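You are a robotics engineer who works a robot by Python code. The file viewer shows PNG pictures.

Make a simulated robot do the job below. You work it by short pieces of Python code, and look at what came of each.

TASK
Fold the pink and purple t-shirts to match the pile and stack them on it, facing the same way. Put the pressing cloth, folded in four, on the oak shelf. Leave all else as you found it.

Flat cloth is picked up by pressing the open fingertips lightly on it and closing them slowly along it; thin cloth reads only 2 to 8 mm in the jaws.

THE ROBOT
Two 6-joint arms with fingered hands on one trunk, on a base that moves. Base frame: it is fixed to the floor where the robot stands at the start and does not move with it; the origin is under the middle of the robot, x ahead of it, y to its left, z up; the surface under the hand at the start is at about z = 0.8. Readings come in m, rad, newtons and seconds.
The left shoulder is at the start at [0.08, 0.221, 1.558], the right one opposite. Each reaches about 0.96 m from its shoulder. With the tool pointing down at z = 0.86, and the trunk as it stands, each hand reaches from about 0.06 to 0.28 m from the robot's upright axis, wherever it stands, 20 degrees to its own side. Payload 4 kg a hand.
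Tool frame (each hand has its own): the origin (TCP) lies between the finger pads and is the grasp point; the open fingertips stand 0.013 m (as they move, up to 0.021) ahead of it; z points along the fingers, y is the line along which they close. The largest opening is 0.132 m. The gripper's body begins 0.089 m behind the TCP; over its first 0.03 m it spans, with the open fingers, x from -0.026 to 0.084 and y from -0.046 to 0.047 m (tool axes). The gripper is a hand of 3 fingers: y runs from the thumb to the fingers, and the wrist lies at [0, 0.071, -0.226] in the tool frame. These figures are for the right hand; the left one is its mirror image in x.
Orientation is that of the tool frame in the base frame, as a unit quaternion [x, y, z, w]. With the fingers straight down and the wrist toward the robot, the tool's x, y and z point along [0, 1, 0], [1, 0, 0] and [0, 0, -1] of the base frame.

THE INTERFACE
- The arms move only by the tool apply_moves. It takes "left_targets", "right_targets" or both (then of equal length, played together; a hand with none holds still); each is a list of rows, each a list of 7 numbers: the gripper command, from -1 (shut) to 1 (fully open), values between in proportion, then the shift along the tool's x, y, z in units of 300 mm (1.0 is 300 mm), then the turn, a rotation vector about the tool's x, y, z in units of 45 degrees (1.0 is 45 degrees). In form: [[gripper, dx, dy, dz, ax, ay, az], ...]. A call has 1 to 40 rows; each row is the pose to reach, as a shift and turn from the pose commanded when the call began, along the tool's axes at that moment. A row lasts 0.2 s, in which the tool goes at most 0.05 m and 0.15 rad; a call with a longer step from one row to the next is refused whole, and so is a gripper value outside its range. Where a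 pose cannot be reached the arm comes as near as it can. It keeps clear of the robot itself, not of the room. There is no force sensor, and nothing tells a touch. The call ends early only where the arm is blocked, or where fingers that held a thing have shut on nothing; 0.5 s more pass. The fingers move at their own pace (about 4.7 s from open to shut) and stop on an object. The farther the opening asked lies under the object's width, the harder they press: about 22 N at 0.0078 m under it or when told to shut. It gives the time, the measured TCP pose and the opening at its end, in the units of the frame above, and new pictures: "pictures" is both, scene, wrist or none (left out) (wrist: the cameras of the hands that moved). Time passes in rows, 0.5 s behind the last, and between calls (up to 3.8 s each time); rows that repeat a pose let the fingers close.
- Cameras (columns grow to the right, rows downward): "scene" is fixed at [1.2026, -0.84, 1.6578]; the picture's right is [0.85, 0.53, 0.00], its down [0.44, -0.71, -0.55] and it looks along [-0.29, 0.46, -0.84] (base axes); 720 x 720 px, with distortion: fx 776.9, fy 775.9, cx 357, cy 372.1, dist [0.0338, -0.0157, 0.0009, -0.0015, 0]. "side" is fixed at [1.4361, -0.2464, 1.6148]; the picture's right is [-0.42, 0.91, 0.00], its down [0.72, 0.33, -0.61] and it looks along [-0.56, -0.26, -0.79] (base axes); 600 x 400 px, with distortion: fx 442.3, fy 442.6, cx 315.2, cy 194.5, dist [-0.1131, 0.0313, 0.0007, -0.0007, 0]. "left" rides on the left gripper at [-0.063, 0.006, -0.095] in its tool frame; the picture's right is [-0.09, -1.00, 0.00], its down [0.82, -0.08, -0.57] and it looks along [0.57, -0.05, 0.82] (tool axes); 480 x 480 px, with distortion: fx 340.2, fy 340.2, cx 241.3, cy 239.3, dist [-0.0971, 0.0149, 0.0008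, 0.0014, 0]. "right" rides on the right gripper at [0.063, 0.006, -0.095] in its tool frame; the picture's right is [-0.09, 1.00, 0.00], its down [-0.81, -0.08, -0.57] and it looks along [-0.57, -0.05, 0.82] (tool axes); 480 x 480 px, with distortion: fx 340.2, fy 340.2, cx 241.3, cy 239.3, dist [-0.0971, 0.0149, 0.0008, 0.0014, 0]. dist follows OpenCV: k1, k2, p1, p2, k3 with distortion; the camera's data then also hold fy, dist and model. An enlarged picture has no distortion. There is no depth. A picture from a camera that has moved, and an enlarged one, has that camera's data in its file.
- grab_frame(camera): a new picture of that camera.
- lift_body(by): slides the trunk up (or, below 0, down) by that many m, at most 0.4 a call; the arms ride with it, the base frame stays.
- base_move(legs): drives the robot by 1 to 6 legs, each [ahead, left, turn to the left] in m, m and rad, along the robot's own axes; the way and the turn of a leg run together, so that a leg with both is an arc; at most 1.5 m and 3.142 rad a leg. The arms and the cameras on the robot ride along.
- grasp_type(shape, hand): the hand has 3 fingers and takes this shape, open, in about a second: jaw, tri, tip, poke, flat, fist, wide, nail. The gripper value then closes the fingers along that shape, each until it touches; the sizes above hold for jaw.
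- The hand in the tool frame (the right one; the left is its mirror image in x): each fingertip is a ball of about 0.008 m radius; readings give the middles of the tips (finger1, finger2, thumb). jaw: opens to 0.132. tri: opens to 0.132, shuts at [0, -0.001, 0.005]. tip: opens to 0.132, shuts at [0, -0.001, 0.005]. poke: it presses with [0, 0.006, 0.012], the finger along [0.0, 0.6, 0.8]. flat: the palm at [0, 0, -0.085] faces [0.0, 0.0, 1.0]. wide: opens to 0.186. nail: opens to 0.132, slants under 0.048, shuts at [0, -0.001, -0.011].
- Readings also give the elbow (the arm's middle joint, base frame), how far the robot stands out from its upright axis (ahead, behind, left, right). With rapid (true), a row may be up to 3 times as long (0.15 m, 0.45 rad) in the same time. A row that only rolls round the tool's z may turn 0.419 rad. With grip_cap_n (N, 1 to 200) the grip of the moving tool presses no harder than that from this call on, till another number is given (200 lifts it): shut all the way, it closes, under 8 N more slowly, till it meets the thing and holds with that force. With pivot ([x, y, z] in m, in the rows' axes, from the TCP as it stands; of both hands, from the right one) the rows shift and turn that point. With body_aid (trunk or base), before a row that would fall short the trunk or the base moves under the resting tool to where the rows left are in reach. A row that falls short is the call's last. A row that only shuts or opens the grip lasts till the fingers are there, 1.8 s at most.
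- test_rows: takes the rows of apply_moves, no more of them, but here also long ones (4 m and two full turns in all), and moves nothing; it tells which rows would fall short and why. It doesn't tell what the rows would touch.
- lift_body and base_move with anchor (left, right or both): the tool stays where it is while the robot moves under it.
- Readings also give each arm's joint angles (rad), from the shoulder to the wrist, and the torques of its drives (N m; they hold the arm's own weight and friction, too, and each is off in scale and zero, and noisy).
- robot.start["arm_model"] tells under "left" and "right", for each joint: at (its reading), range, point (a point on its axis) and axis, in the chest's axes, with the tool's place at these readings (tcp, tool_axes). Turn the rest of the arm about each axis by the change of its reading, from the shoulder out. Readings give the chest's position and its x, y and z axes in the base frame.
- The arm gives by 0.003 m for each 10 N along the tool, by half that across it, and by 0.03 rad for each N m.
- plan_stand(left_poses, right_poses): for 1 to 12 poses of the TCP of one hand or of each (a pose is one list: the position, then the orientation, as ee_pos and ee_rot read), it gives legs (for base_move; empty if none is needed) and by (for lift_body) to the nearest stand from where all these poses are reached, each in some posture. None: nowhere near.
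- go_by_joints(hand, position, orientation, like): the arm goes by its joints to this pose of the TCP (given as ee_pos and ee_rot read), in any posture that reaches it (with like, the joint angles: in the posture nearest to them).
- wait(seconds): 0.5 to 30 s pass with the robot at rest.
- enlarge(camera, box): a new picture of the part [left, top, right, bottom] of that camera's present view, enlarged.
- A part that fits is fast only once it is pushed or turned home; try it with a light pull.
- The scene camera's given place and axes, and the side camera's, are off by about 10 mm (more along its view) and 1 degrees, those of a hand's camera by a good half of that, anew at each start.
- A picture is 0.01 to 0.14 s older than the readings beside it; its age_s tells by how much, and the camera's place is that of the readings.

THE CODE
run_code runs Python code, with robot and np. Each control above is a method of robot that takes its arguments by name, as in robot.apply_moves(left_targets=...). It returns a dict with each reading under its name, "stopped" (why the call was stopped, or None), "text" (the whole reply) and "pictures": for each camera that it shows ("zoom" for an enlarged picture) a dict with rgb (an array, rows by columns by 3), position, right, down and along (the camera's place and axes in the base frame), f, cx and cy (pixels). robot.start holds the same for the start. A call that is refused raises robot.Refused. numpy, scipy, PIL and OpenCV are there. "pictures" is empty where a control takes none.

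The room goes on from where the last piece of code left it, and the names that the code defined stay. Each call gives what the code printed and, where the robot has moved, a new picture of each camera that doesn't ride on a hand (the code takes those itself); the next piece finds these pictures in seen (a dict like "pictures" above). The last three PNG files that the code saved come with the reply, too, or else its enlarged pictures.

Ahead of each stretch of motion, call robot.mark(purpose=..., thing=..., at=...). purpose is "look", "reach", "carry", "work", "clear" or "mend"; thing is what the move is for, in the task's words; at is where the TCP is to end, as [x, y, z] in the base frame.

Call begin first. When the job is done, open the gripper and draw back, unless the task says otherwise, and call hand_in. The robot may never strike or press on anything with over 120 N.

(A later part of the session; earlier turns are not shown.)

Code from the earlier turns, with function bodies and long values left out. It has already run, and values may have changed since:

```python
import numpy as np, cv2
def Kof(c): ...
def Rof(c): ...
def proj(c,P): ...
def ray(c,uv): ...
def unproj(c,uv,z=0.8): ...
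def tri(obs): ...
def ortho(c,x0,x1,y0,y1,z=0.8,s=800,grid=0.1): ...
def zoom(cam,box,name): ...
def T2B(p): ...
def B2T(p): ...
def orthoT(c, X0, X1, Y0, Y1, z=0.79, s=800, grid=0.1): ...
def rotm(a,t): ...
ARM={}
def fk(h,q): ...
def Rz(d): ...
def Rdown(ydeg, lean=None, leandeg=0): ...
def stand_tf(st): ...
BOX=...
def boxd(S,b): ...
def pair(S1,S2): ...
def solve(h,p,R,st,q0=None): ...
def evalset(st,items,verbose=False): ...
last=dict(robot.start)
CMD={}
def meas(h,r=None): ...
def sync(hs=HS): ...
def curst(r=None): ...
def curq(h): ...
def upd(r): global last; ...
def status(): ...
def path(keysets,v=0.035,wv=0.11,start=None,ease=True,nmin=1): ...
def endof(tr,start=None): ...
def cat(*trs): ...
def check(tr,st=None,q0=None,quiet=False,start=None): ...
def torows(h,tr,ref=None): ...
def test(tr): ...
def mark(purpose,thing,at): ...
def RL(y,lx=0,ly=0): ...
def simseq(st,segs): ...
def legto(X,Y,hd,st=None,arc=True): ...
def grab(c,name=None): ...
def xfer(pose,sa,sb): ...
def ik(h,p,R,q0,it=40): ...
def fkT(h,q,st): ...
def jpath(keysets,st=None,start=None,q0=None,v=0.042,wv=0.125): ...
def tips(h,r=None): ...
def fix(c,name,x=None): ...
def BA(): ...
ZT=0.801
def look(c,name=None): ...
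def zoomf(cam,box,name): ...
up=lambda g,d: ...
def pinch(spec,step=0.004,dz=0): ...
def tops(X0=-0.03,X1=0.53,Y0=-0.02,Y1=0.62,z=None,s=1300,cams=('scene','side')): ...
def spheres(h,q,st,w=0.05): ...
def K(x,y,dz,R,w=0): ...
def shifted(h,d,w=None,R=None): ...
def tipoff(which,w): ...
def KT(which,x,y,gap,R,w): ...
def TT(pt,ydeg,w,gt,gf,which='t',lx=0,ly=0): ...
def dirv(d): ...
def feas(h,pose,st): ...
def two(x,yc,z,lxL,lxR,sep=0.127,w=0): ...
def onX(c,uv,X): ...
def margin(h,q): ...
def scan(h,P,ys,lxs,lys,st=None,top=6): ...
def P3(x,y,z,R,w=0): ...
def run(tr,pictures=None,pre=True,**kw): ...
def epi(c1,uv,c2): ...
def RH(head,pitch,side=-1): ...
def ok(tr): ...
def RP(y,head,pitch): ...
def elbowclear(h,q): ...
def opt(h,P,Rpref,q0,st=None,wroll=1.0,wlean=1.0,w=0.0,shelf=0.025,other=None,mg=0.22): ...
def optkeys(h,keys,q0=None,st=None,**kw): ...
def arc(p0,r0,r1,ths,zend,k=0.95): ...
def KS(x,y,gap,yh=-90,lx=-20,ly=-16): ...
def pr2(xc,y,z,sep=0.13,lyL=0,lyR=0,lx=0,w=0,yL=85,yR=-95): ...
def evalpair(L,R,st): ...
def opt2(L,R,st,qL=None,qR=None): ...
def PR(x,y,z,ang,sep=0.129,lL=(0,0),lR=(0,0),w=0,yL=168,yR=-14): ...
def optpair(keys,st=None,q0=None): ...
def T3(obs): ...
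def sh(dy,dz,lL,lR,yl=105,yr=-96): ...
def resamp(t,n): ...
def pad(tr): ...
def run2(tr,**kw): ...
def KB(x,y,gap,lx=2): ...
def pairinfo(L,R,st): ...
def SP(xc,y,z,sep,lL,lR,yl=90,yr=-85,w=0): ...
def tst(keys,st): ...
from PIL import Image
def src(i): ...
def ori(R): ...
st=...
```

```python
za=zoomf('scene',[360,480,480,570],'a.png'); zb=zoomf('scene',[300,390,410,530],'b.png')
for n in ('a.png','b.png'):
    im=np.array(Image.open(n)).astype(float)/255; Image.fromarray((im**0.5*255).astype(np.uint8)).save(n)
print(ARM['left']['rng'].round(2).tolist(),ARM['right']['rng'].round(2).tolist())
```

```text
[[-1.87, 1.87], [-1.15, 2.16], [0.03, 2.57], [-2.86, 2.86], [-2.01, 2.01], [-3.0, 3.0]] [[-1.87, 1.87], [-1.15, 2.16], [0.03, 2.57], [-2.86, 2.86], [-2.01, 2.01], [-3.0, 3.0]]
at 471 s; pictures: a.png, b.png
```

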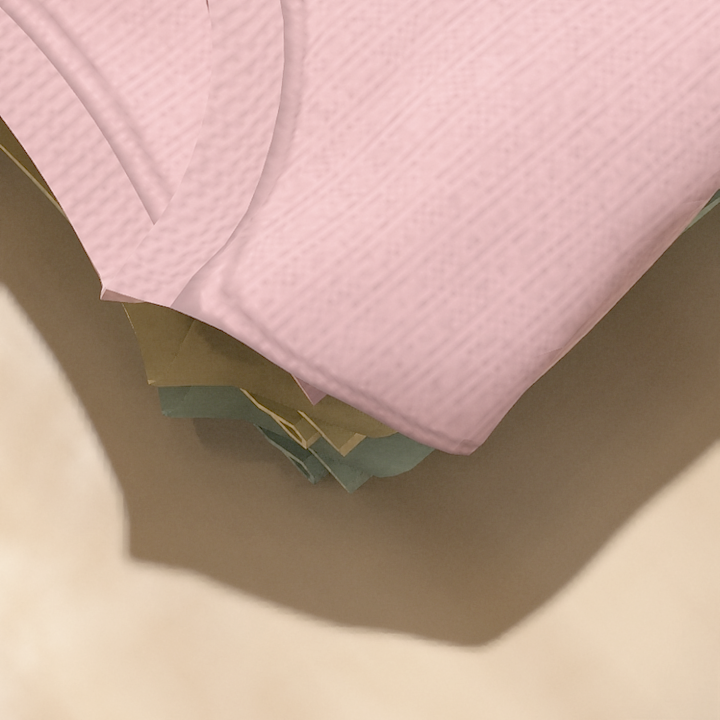

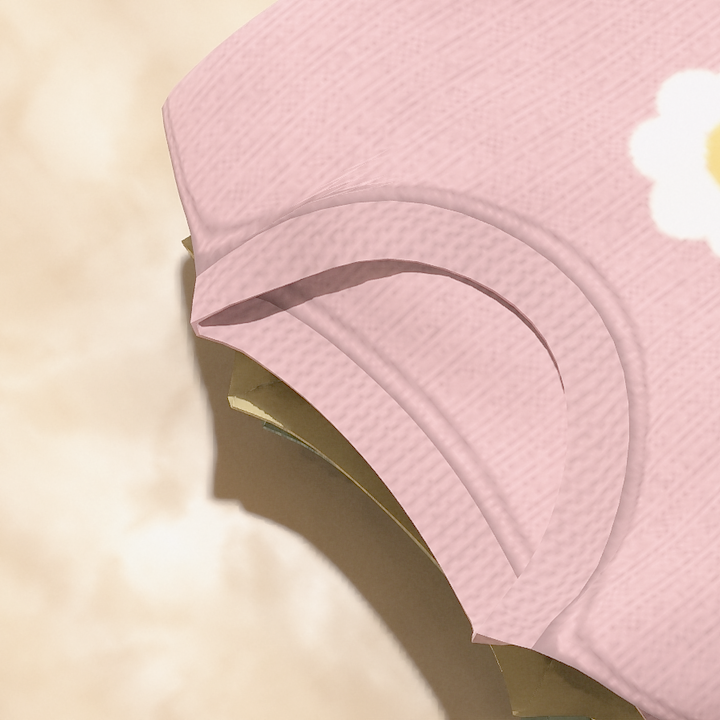

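```python
def tst2(keys,st,q0=None):
    qL,qR=(None,None) if q0 is None else q0; out=[]
    for L,R in keys:
        a,b,qL,qR,dL,dR,m=opt2(L,R,st,qL,qR)
        out.append((ori(a[1]),ori(b[1]),'!' if m else ''))
    print(np.round(st,3).tolist()); 
    for o in out: print('   ',o)
    print('   ',qL.round(2),qR.round(2)); return qL,qR
def PS(x,y,z,ang,lL=(0,0),lR=(0,0),yL=None,yR=None,sep=0.172,w=0):
    d=np.r_[dirv(90+ang),0]*sep/2; c=np.array([x,y,z])
    return (c+d,RL(90+ang if yL is None else yL,*lL),w),(c-d,RL(-90+ang if yR is None else yR,*lR),w)
b3=curst()[:3]
for cz in (1.385,1.395):
    q=tst2([PS(0.2,0.692,0.845,0,w=0.035),PS(0.15,0.692,0.95,0,(-15,0),(-15,-8)),PS(0.14,0.692,1.06,0,(-30,0),(-30,-15))],(*b3,cz))
for cz in (1.585,):
    tst2([PS(0.14,0.692,1.25,0,(-30,0),(-30,-15)),PS(0.17,0.5,1.24,-30,(-35,5),(-35,-15)),PS(0.19,0.28,1.22,-65,(-35,15),(-35,-20)),PS(0.19,0.07,1.19,-90,(-30,20),(-25,-20),30,-150),PS(0.19,0.18,1.08,-90,(-22,12),(-15,-10),25,-155),PS(0.19,0.32,0.95,-90,(-15,5),(-5,0),20,-160)],(*b3,cz),q)
tst2([PS(0.19,0.32,0.95,-90,(-15,5),(-5,0),20,-160),PS(0.19,0.45,0.83,-90,(-15,10),(0,10),15,-165)],(*b3,1.49))
```

```text
[-0.275, 0.193, 11.623, 1.385]
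    ((105, -10, -13), (-90, 0, 0), '')
    ((112, -32, -24), (-89, -15, -8), '')
    ((114, -49, -29), (-86, -31, -17), '')
    [ 0.84  0.16  2.07  1.07 -1.79  1.08] [-1.    0.51  1.64 -0.02 -1.08  2.57]
[-0.275, 0.193, 11.623, 1.395]
    ((96, 9, 3), (-90, -1, -1), '')
    ((143, 41, 26), (-89, -15, -8), '')
    ((114, -48, -29), (-86, -31, -17), '')
    [ 0.84  0.16  2.06  1.05 -1.79  1.06] [-1.    0.49  1.63 -0.02 -1.05  2.57]
[-0.275, 0.193, 11.623, 1.585]
    ((114, -48, -29), (-86, -31, -17), '')
    ((86, -56, -15), (-100, -34, -23), '')
    ((50, -55, 20), (-120, -36, 25), '')
    ((35, -31, 22), (-134, -51, 57), '')
    ((33, -28, 14), (-146, -15, -22), '')
    ((22, -17, 5), (-138, -2, -26), '')
    [-0.32  0.41  1.05  0.35 -1.79  0.44] [-0.53 -0.27  1.69  0.61 -0.44  2.78]
[-0.275, 0.193, 11.623, 1.49]
    ((34, -33, 5), (-156, -10, -12), '')
    ((17, -17, 10), (-162, -18, 3), '')
    [-0.05  0.46  0.89  0.26 -1.79  0.02] [-1.1   0.28  1.06 -1.02 -1.07 -1.8 ]
at 471 s; pictures: none, as the robot has not moved
```

```python
def scan(h,P,st,ys,lxs,lys,w=0,top=8,key=None):
    res=[]
    for y in ys:
        for lx in lxs:
            for ly in lys:
                R=RL(y,lx,ly); q,e=solve(h,np.array(P,float),R,st)
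                if e<1e-3:
                    m=margin(h,q); S=spheres(h,q,st,w); sh=boxd(S,BOX['shelf']); ec=elbowclear(h,q)
                    if m>0.12 and sh>0.015 and ec>0.015: res.append((y,lx,ly,round(m,2),int(sh*1000),int(ec*1000),q.round(2).tolist()))
    res.sort(key=key or (lambda r:np.hypot(r[1],r[2]))); return res[:top]
st=(*b3,1.585)
for P in ((0.115,0.08,1.18),(0.115,0.18,1.08)):
    print(P)
    for r in scan('right',P,st,(-150,-120,-90),(-60,-45,-30,-15,0),(-45,-30,-15,0,15,30),top=7): print('  ',r)
```

```text
(0.115, 0.08, 1.18)
   (-120, 0, -30, np.float64(0.21), 206, 53, [0.53, -0.29, 2.36, 1.21, -1.73, 2.32])
   (-120, -15, -30, np.float64(0.14), 232, 15, [0.6, -0.46, 2.42, 1.26, -1.58, 2.02])
   (-150, 0, -45, np.float64(0.24), 211, 28, [0.64, -0.38, 2.32, 1.2, -1.53, 2.69])
   (-120, 0, -45, np.float64(0.26), 194, 45, [0.67, -0.3, 2.21, 1.47, -1.74, 2.26])
   (-150, -45, 30, np.float64(0.19), 236, 237, [-0.94, -0.61, 2.38, -1.23, -1.17, -2.73])
   (-150, -60, 0, np.float64(0.23), 239, 255, [-0.67, -0.89, 2.34, -1.95, -0.58, -1.63])
   (-120, -60, 0, np.float64(0.16), 239, 149, [-0.22, -0.92, 2.41, 1.44, -0.17, 0.84])
(0.115, 0.18, 1.08)
   (-120, 0, 0, np.float64(0.34), 177, 109, [-0.29, -0.28, 2.23, 0.36, -1.34, 2.62])
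   (-90, 0, 0, np.float64(0.38), 166, 101, [-0.2, -0.2, 2.16, 0.63, -1.63, 2.12])
   (-150, -15, 0, np.float64(0.14), 204, 159, [-0.58, -0.44, 2.27, -0.36, -0.97, -2.86])
   (-120, -15, 0, np.float64(0.28), 208, 139, [-0.41, -0.43, 2.29, 0.19, -1.02, 2.6])
   (-120, 0, -15, np.float64(0.35), 174, 97, [-0.08, -0.36, 2.21, 0.71, -1.24, 2.42])
   (-120, 0, 15, np.float64(0.27), 179, 110, [-0.47, -0.18, 2.17, 0.07, -1.51, 2.73])
   (-90, -15, 0, np.float64(0.3), 198, 117, [-0.3, -0.36, 2.26, 0.5, -1.36, 2.01])
at 471 s; pictures: none, as the robot has not moved
```

```python
g0=TT((0.215,0.195),-90,0.07,0.0085,0.0095,'m',lx=-10)
tr=path({'left':[P3(0.25,0.29,0.935,RL(92,-6,4),0.038),P3(0.22,0.58,0.965,RL(100,-12,-6),0.036),P3(0.195,0.785,0.985,RL(104,-11,-12),0.036)],
         'right':[P3(0.135,0.11,0.89,RL(-86,-7,-11),0.05),(g0[0]+np.array([-0.012,-0.01,0.045]),RL(-90,-10,-2),0.07),g0]},v=0.04)
if ok(tr):
    mark('reach','purple t-shirt, to slide it aside',tuple(g0[0])); run(tr); status()
    look('right','r.png'); look('left','l.png')
```

```text
n 20 err 0.000(1,right) shelf 0.046(0,left) pair 0.029(0,) wall 0.277(0,left) table 0.033(19,right) lim 0.087(18,l4) dq 0.138(2,left)
left pos [0.1948 0.7843 0.9865] err [-0.2 -0.7  1.5] rot err 0.3 w 0.0349 q [ 0.59  0.44  1.44  0.61 -1.93  1.14]
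right pos [0.2136 0.1963 0.8249] err [-0.6  1.1  1.4] rot err 0.3 w 0.0703 q [-0.2  -0.06  1.61  0.58 -1.19  1.78]
stand [-0.275  0.193 11.623  1.471] t 476.0
at 476 s; pictures: scene, side, r.png, l.png
```

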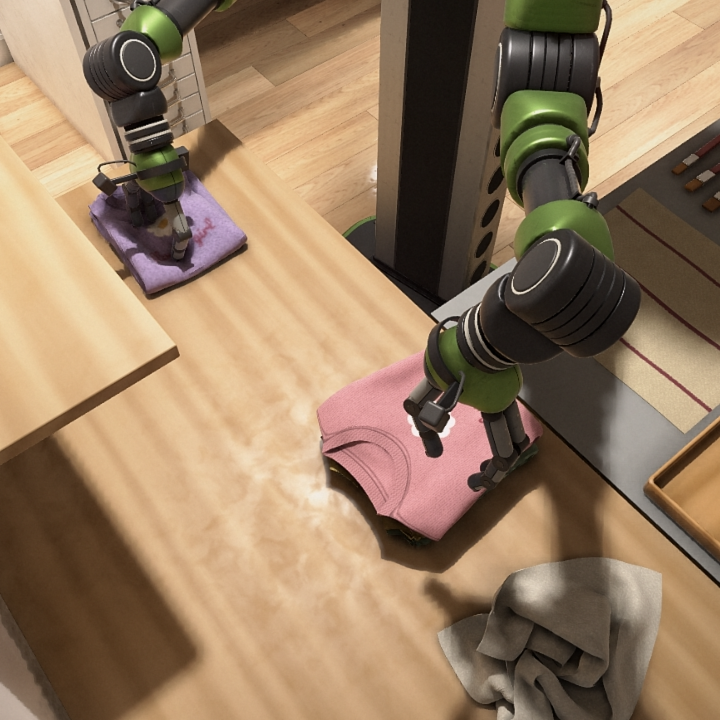

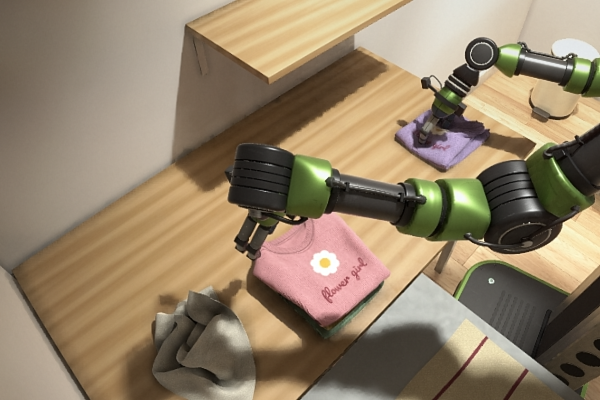

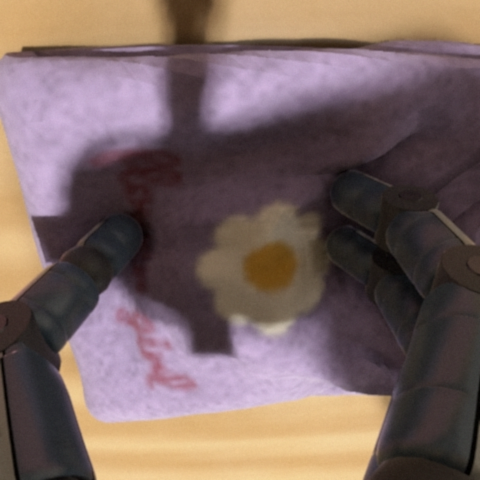

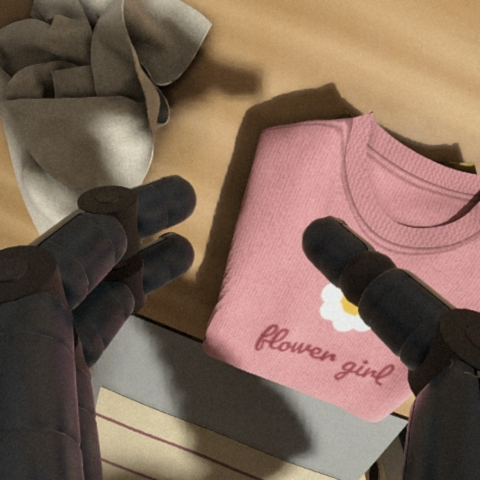

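```python
def GD(x,lx): return TT((x,0.195),-90,0.07,0.0075,0.009,'m',lx=lx)
tr=path({'right':[GD(0.235,-12),GD(0.30,-20)]},v=0.016)
if ok(tr):
    mark('carry','purple t-shirt, slide aside',(0.485,0.195,0.825)); run(tr); status()
    look('right','r.png')
```

```text
n 8 err 0.000(0,right) shelf 0.103(7,right) pair 0.312(0,) wall 0.277(7,right) table 0.030(7,right) lim 0.832(0,r4) dq 0.029(5,right)
left pos [0.1948 0.7841 0.9864] err [-0.2 -0.9  1.4] rot err 0.3 w 0.0349 q [ 0.59  0.44  1.44  0.61 -1.93  1.15]
right pos [0.2976 0.1962 0.8246] err [-0.8  0.9  1.1] rot err 0.1 w 0.0701 q [-0.17  0.07  1.44  0.55 -1.05  1.64]
stand [-0.275  0.193 11.623  1.471] t 478.3
at 478 s; pictures: scene, side, r.png
```

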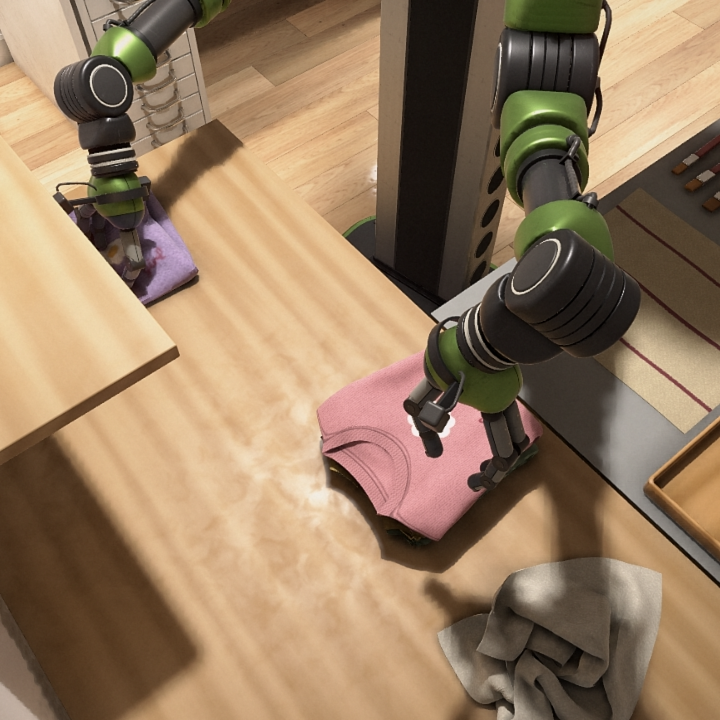

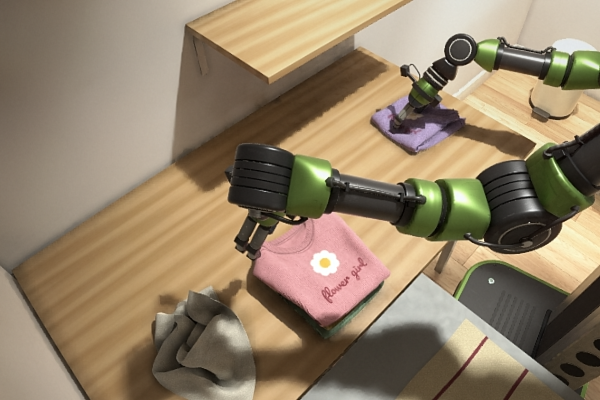

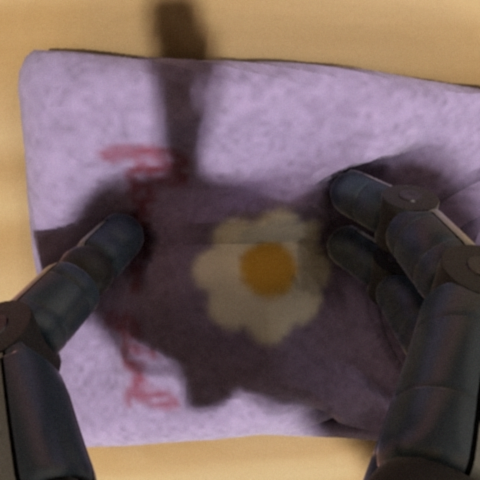

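```python
zoomf('side',[360,80,480,170],'a.png'); zoomf('scene',[70,170,220,320],'b.png')
```

```text
at 478 s; pictures: a.png, b.png
```

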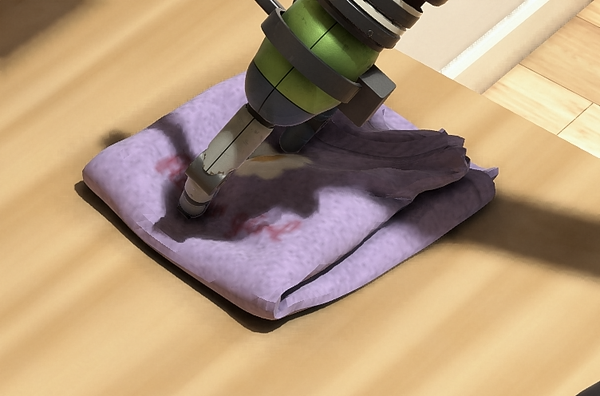

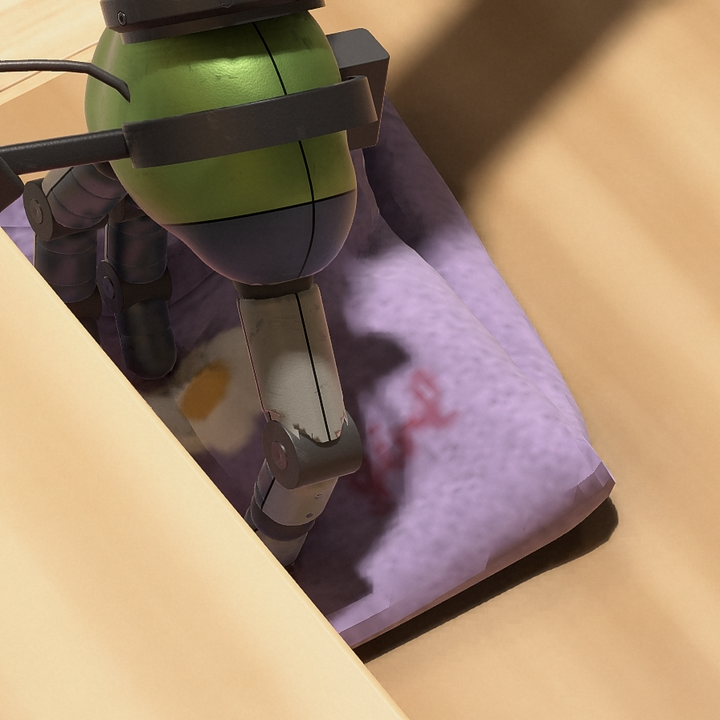

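```python
def GD(x,lx): return TT((x,0.195),-90,0.07,0.007,0.0082,'m',lx=lx)
tr=path({'right':[GD(0.39,-30),GD(0.475,-38)]},v=0.02)
if ok(tr):
    run(tr); status()
    look('right','r.png'); zoomf('side',[310,50,430,140],'a.png')
```

```text
n 11 err 0.000(0,right) shelf 0.048(10,right) pair 0.312(0,) wall 0.139(10,right) table 0.025(10,right) lim 0.767(10,r2) dq 0.092(8,right)
left pos [0.1947 0.7841 0.9864] err [-0.3 -0.9  1.4] rot err 0.3 w 0.0349 q [ 0.59  0.44  1.44  0.61 -1.93  1.15]
right pos [0.472  0.1955 0.8251] err [-0.2  0.1  1.3] rot err 0.2 w 0.0701 q [-0.1   0.44  0.83  0.73 -0.65  1.14]
stand [-0.275  0.193 11.623  1.471] t 481.0
at 481 s; pictures: scene, side, r.png, a.png
```

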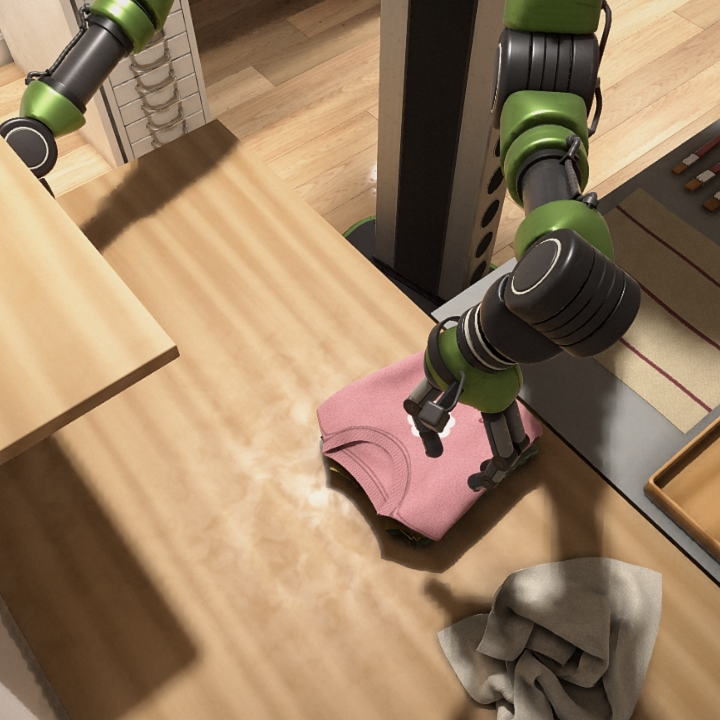

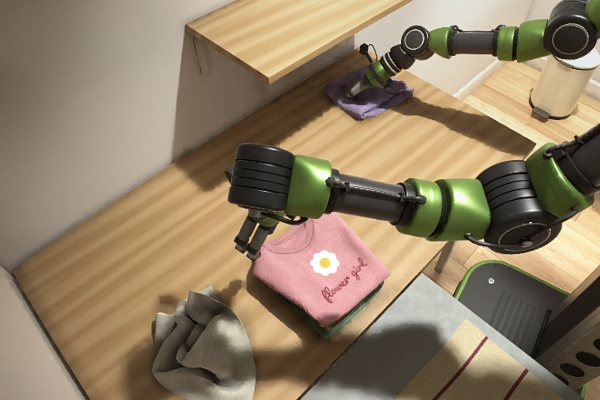

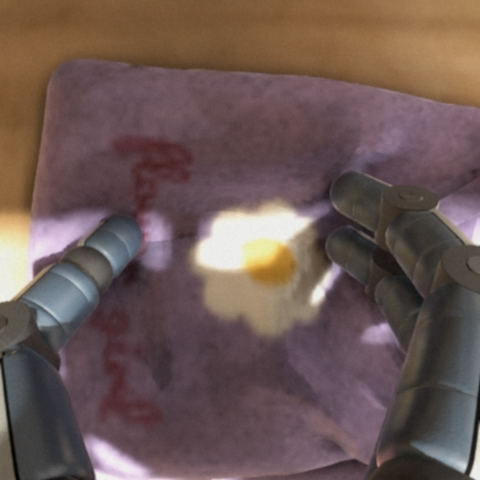

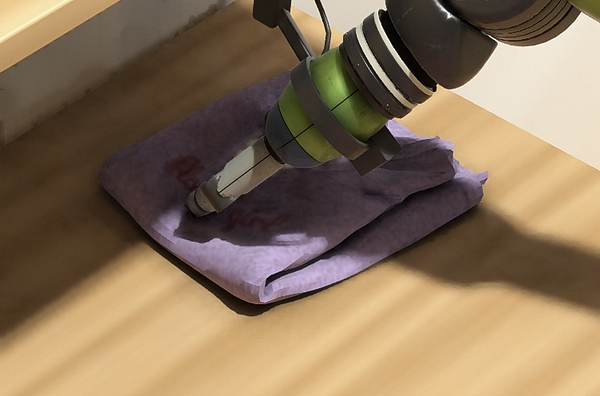

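```python
pr,Rr,_=CMD['right']
tr=path({'right':[(pr+np.array([-0.012,0,0.035]),RL(-90,-40,0),0.07),P3(0.38,0.24,0.89,RL(-90,-36,-2),0.06),P3(0.26,0.42,0.94,RL(-88,-20,-6),0.045),P3(0.20,0.595,0.985,RL(-88,-3,-2),0.036)]},v=0.04)
if ok(tr):
    mark('reach','pink t-shirt, shoulders',(0.2,0.6,0.85)); run(tr)
    r=upd(robot.lift_body(by=-0.086)); sync(); status()
    r=look('right','r.png'); l=look('left','l.png'); zb=zoomf('side',[230,190,410,350],'b.png')
```

```text
n 16 err 0.000(1,right) shelf 0.034(1,right) pair 0.055(15,) wall 0.141(0,right) table 0.036(0,right) lim 0.604(15,r5) dq 0.176(1,right)
left pos [0.1957 0.7842 0.9014] err [0. 0. 0.] rot err 0.0 w 0.0349 q [ 0.58  0.44  1.45  0.61 -1.93  1.15]
right pos [0.1994 0.5958 0.8999] err [0. 0. 0.] rot err 0.0 w 0.0357 q [-0.79  0.74  0.92  0.42 -1.04  2.41]
stand [-0.275  0.193 11.623  1.385] t 486.4
at 486 s; pictures: scene, side, r.png, l.png, b.png
```

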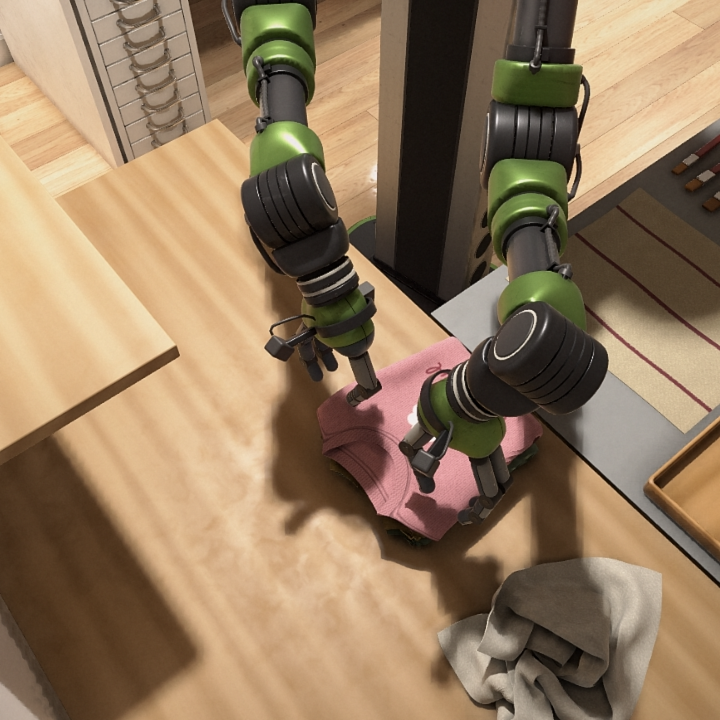

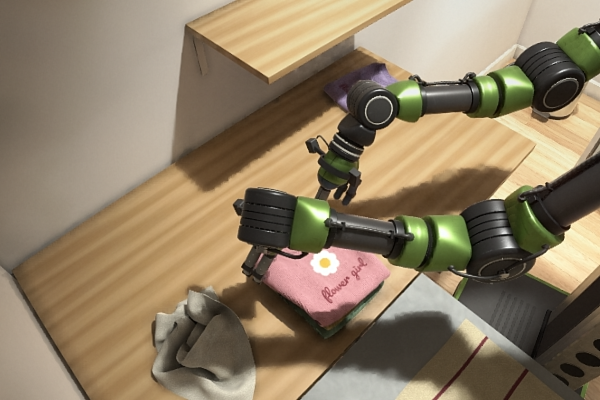

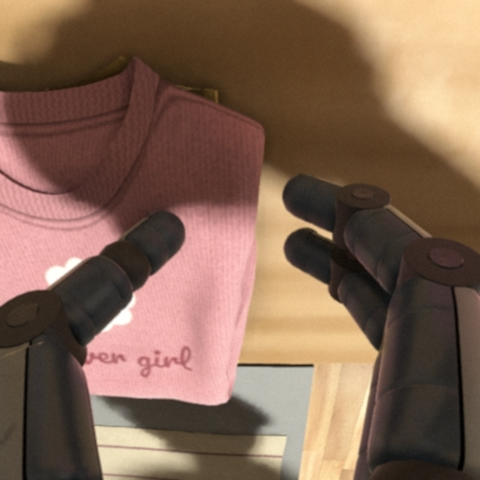

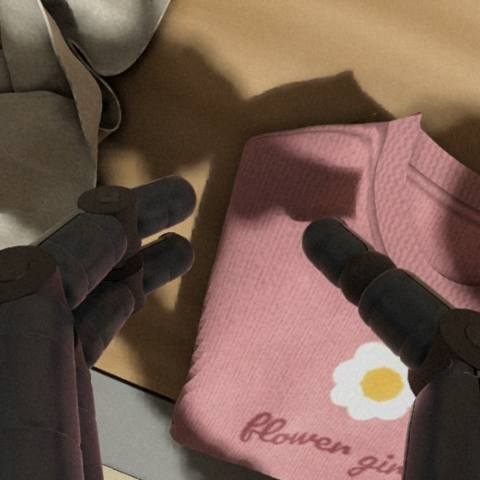

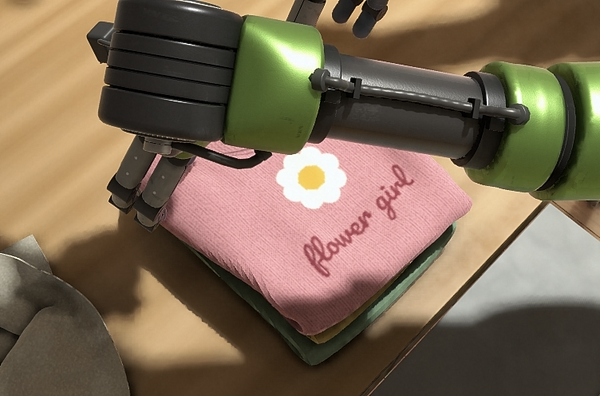

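```python
zs=zoomf('scene',[290,310,570,590],'a.png')
print('L corner',T3([(l,(247,139)),(zs,(385,592))]))
print('R corner',T3([(r,(264,130)),(zs,(70,258))]))
print('L tip',T3([(l,(420,114)),(zs,(224,526))]))
print('R tip',T3([(r,(134,57)),(zs,(85,368))]))
a=orthoT(l,0.10,0.28,0.70,0.86,z=0.852,s=3000,grid=0.025); b=orthoT(r,0.10,0.28,0.53,0.69,z=0.852,s=3000,grid=0.025)
im=Image.new('RGB',(a.size[0]*2,a.size[1])); im.paste(a,(0,0)); im.paste(b,(a.size[0],0)); im.save('c.png')
```

```text
L corner ([0.2223, 0.8013, 0.8582], [0.0004, 0.0004])
R corner ([0.2243, 0.5844, 0.8484], [0.0009, 0.0009])
L tip ([0.2574, 0.7391, 0.8634], [0.0013, 0.0013])
R tip ([0.2573, 0.6373, 0.856], [0.0021, 0.0021])
at 486 s; pictures: a.png, c.png
```

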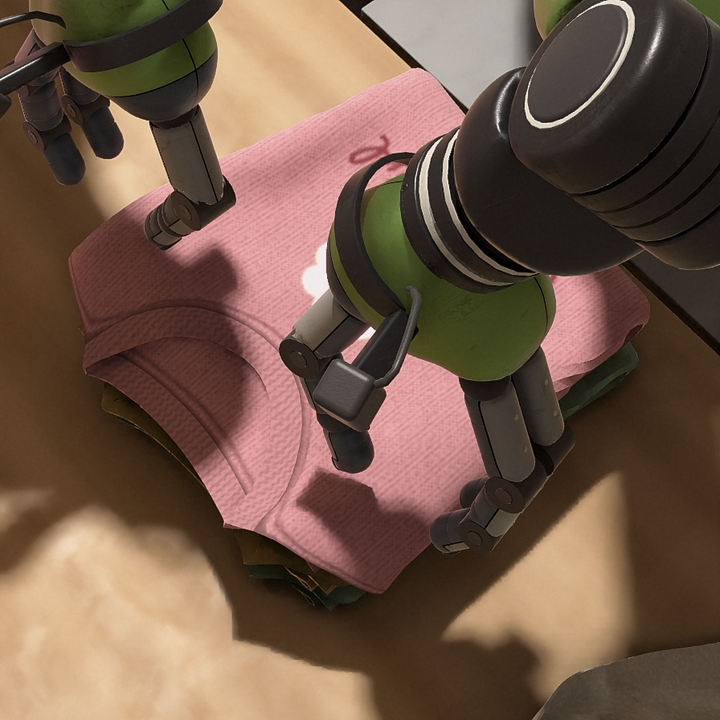

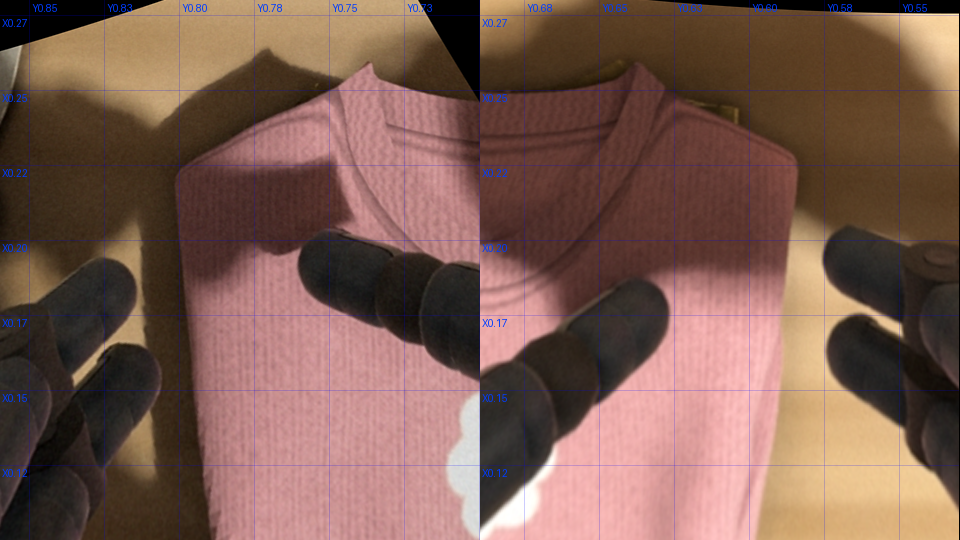

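```python
gL=KT('t',0.207,0.772,0.032,RL(102,-10,-12),0.036); gR=KT('t',0.208,0.613,0.029,RL(-90,-2,3),0.036)
for h,g in (('left',gL),('right',gR)): print(h,g[0].round(3),'fingers',(g[0]+g[1]@tipoff('f',0.036)).round(3),feas(h,g,curst()))
tr=path({'left':[up(gL,0.03),gL],'right':[up(gR,0.03),gR]},v=0.018)
if ok(tr):
    run(tr); status()
    look('left','l.png'); look('right','r.png'); zoomf('scene',[290,340,540,590],'a.png')
```

```text
left [0.201 0.796 0.849] fingers [0.196 0.822 0.849] 0.19/4
right [0.208 0.587 0.843] fingers [0.208 0.561 0.84 ] 0.45/2
n 6 err 0.000(2,right) shelf 0.110(2,right) pair 0.062(0,) wall 0.281(2,left) table 0.053(5,left) lim 0.088(0,l4) dq 0.125(2,right)
left pos [0.2027 0.7949 0.8593] err [ 2.1 -1.3 10.1] rot err 0.5 w 0.0336 q [ 0.59  0.48  1.25  0.58 -1.83  1.04]
right pos [0.2119 0.5865 0.8506] err [ 4.  -0.7  7.2] rot err 1.1 w 0.0338 q [-0.78  0.86  0.56  0.43 -0.87  2.35]
stand [-0.275  0.193 11.623  1.385] t 488.1
at 489 s; pictures: scene, side, l.png, r.png, a.png
```

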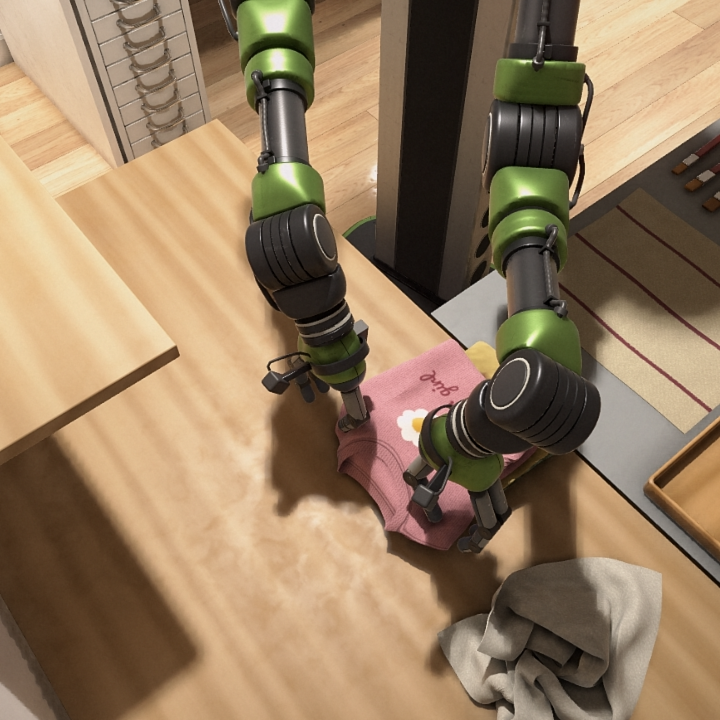

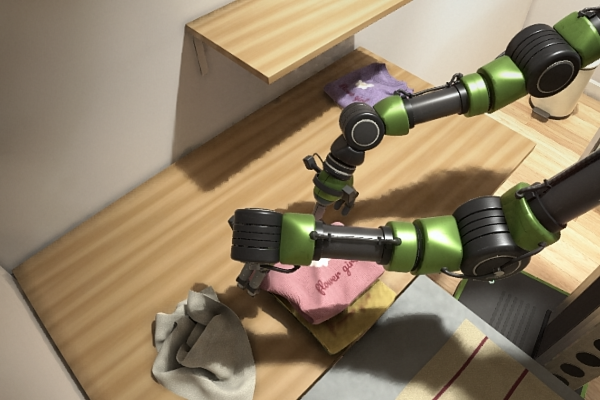

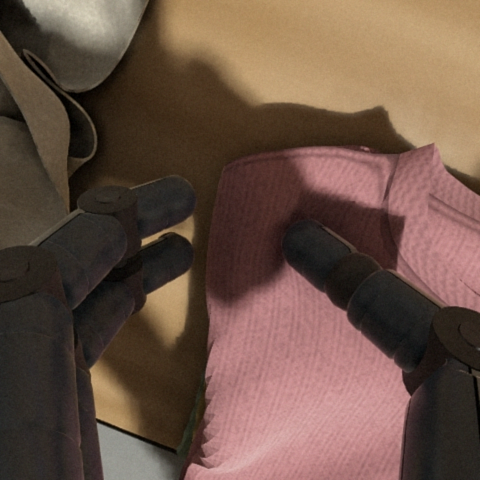

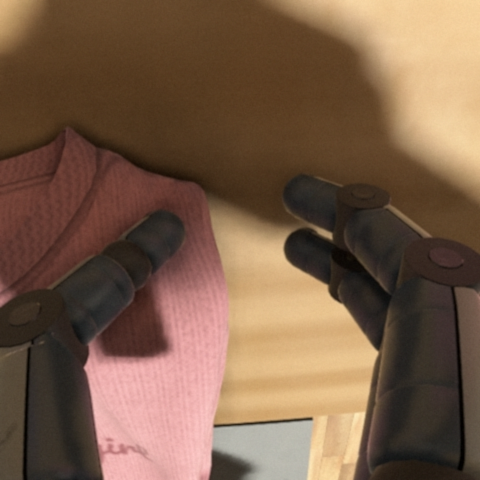

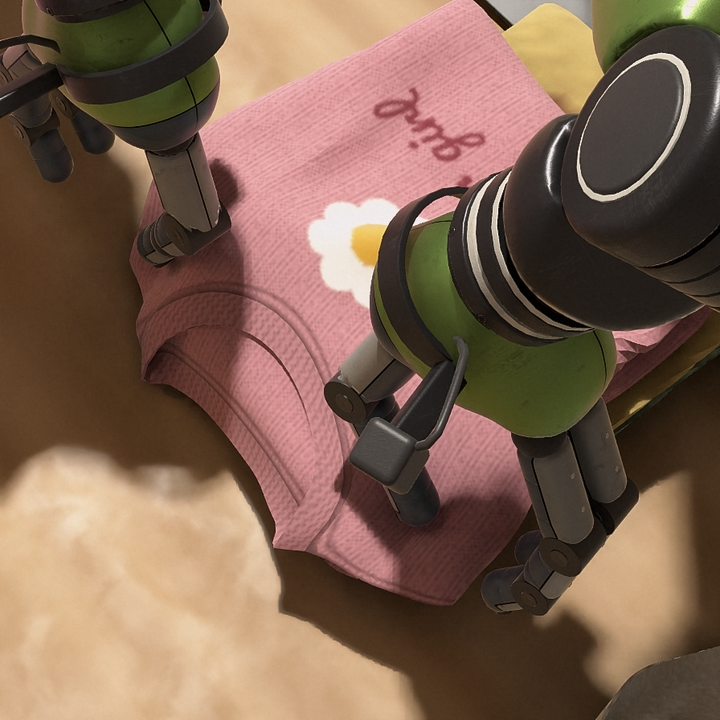

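```python
zb=zoomf('side',[230,220,420,380],'a.png'); za=zoomf('scene',[400,310,600,510],'b.png')
a=orthoT(zb,-0.06,0.30,0.55,0.88,z=0.828,s=1800,grid=0.05); b=orthoT(za,-0.06,0.30,0.55,0.88,z=0.828,s=1800,grid=0.05)
im=Image.new('RGB',(a.size[0]*2,a.size[1])); im.paste(a,(0,0)); im.paste(b,(a.size[0],0)); im.save('c.png'); status()
```

```text
left pos [0.2027 0.7949 0.8593] err [ 2.1 -1.3 10.1] rot err 0.5 w 0.0336 q [ 0.59  0.48  1.25  0.58 -1.83  1.04]
right pos [0.2119 0.5865 0.8506] err [ 4.  -0.7  7.2] rot err 1.1 w 0.0338 q [-0.78  0.86  0.56  0.43 -0.87  2.35]
stand [-0.275  0.193 11.623  1.385] t 488.1
at 490 s; pictures: a.png, b.png, c.png
```

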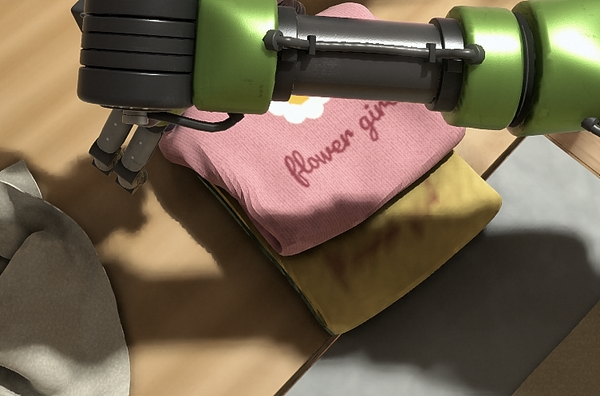

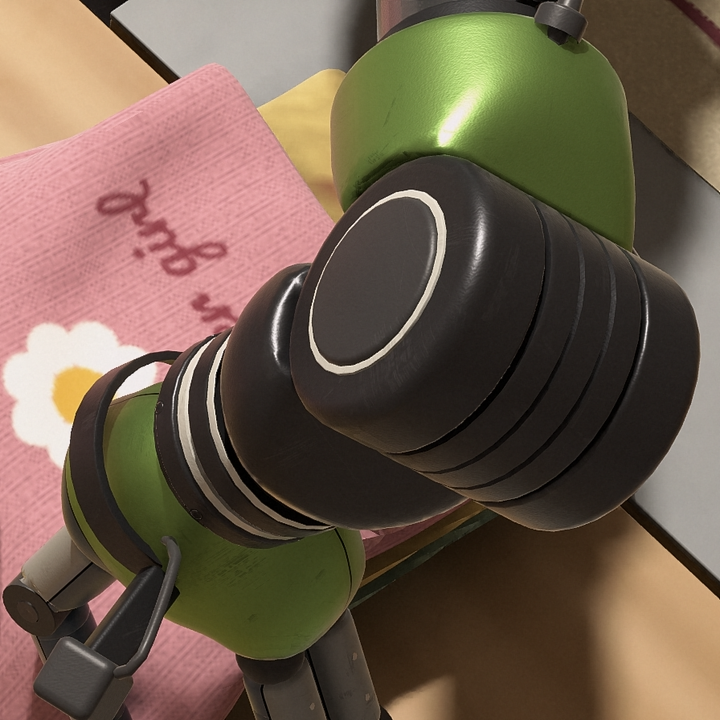

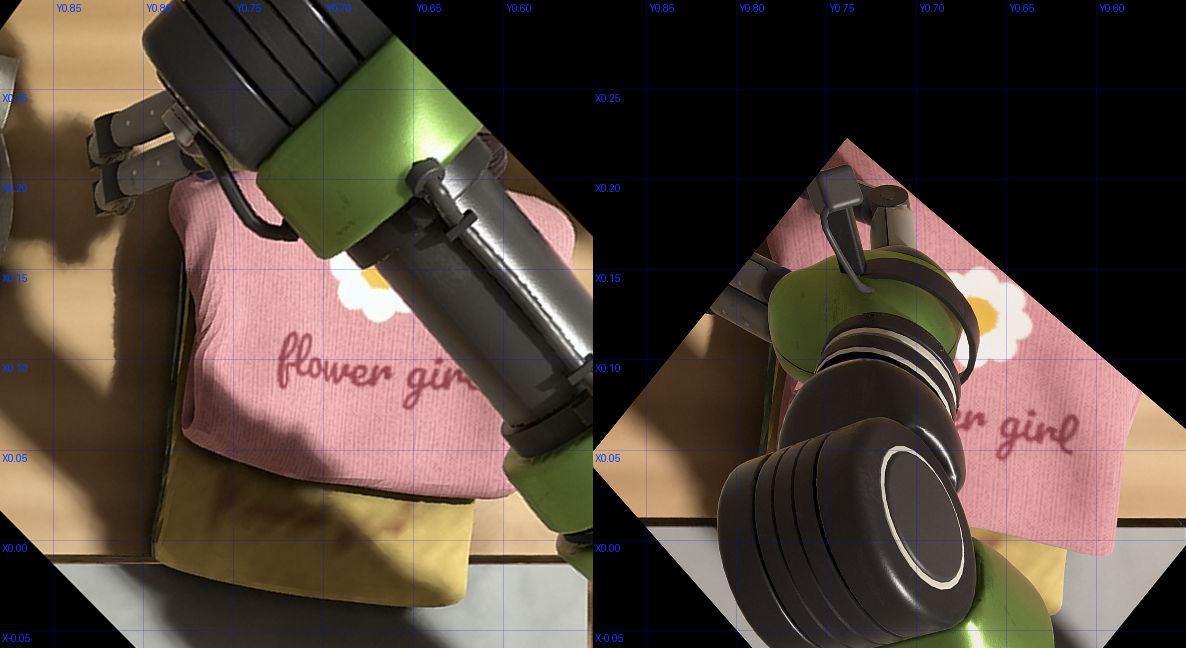

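```python
rr=robot.grab_frame(camera='left'); print([k for k in rr.keys()][:30]); print(rr['text'][:700])
```

```text
['stopped', 'text', 'taken', 'pictures']
taken
at 490 s; pictures: none, as the robot has not moved
```

```python
r0=last; print({k:np.round(v,1).tolist() for k,v in last.items() if 'torque' in k})
r=upd(robot.wait(seconds=0.5)); status(); print({k:np.round(v,1).tolist() for k,v in last.items() if 'torque' in k})
print({k:np.round(B2T(v) if np.ndim(v)==1 else B2T(np.array(v)),4).tolist() for k,v in last.items() if 'thumb' in k or 'finger' in k})
l=look('left','l.png'); r=look('right','r.png')
```

```text
{'left_joint torques': [-0.3, 3.4, 0.7, 1.1, -1.3, -1.0, 0.6], 'right_joint torques': [-3.6, 20.0, -0.3, 5.1, 0.7, 0.0, 0.2]}
left pos [0.1994 0.7959 0.8486] err [-1.1 -0.2 -0.6] rot err 0.3 w 0.0359 q [ 0.58  0.47  1.25  0.56 -1.82  1.04]
right pos [0.2081 0.5873 0.8427] err [ 0.2  0.  -0.7] rot err 0.2 w 0.0349 q [-0.78  0.86  0.54  0.42 -0.87  2.35]
stand [-0.275  0.193 11.623  1.385] t 491.0
{'left_joint torques': [-0.7, 17.0, 0.6, 9.0, 0.3, 0.3, -0.0], 'right_joint torques': [-0.4, 24.3, 0.0, 7.0, 0.2, 0.5, 0.0]}
{'left_fingertips': [[0.0838, -0.4613, 0.0058], [0.0742, -0.4392, 0.0053], [0.129, -0.4319, 0.0041]], 'right_fingertips': [[0.0751, -0.4388, 0.0053], [0.0839, -0.4615, 0.0055], [0.1293, -0.4314, 0.0054]]}
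at 491 s; pictures: scene, side, l.png, r.png
```

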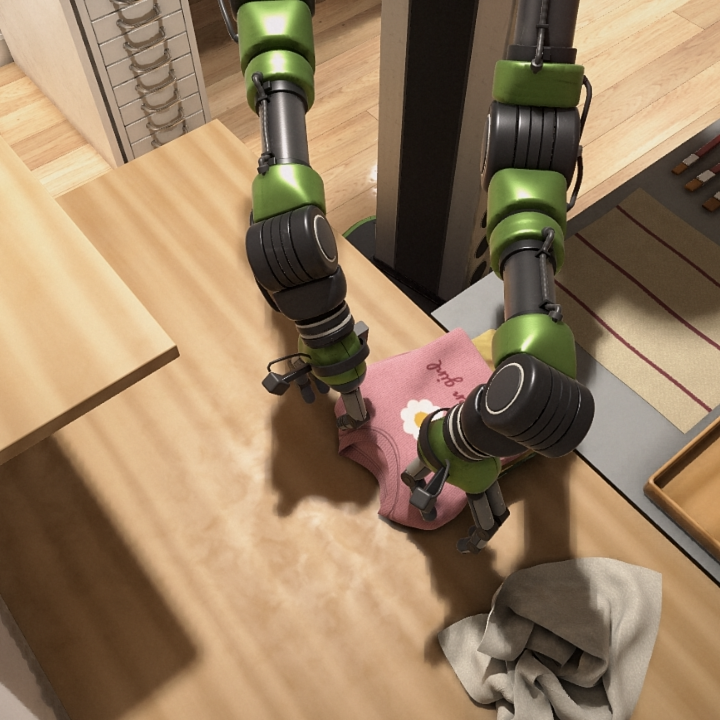

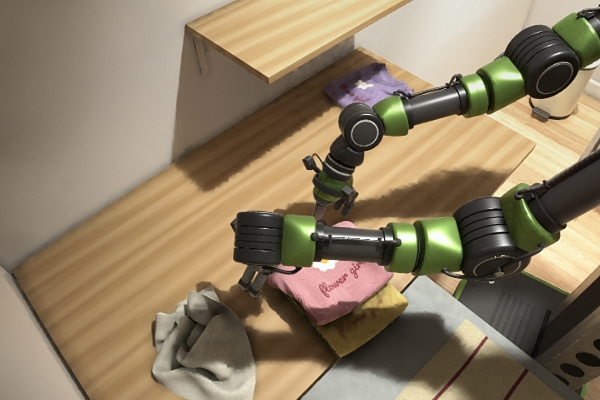

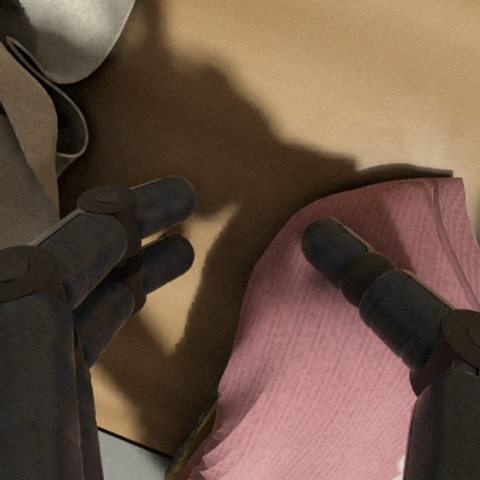

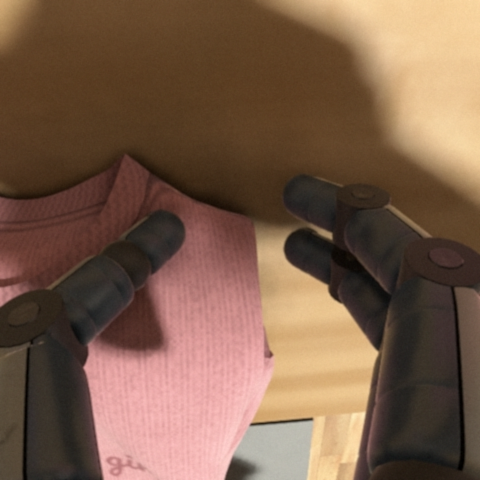

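```python
zb=zoomf('side',[230,210,430,380],'a.png'); za=zoomf('scene',[300,300,570,570],'b.png')
a=orthoT(zb,-0.08,0.28,0.55,0.88,z=0.828,s=1800,grid=0.05); b=orthoT(za,-0.08,0.28,0.55,0.88,z=0.828,s=1800,grid=0.05)
im=Image.new('RGB',(a.size[0]*2,a.size[1])); im.paste(a,(0,0)); im.paste(b,(a.size[0],0)); im.save('c.png')
```

```text
at 491 s; pictures: a.png, b.png, c.png
```

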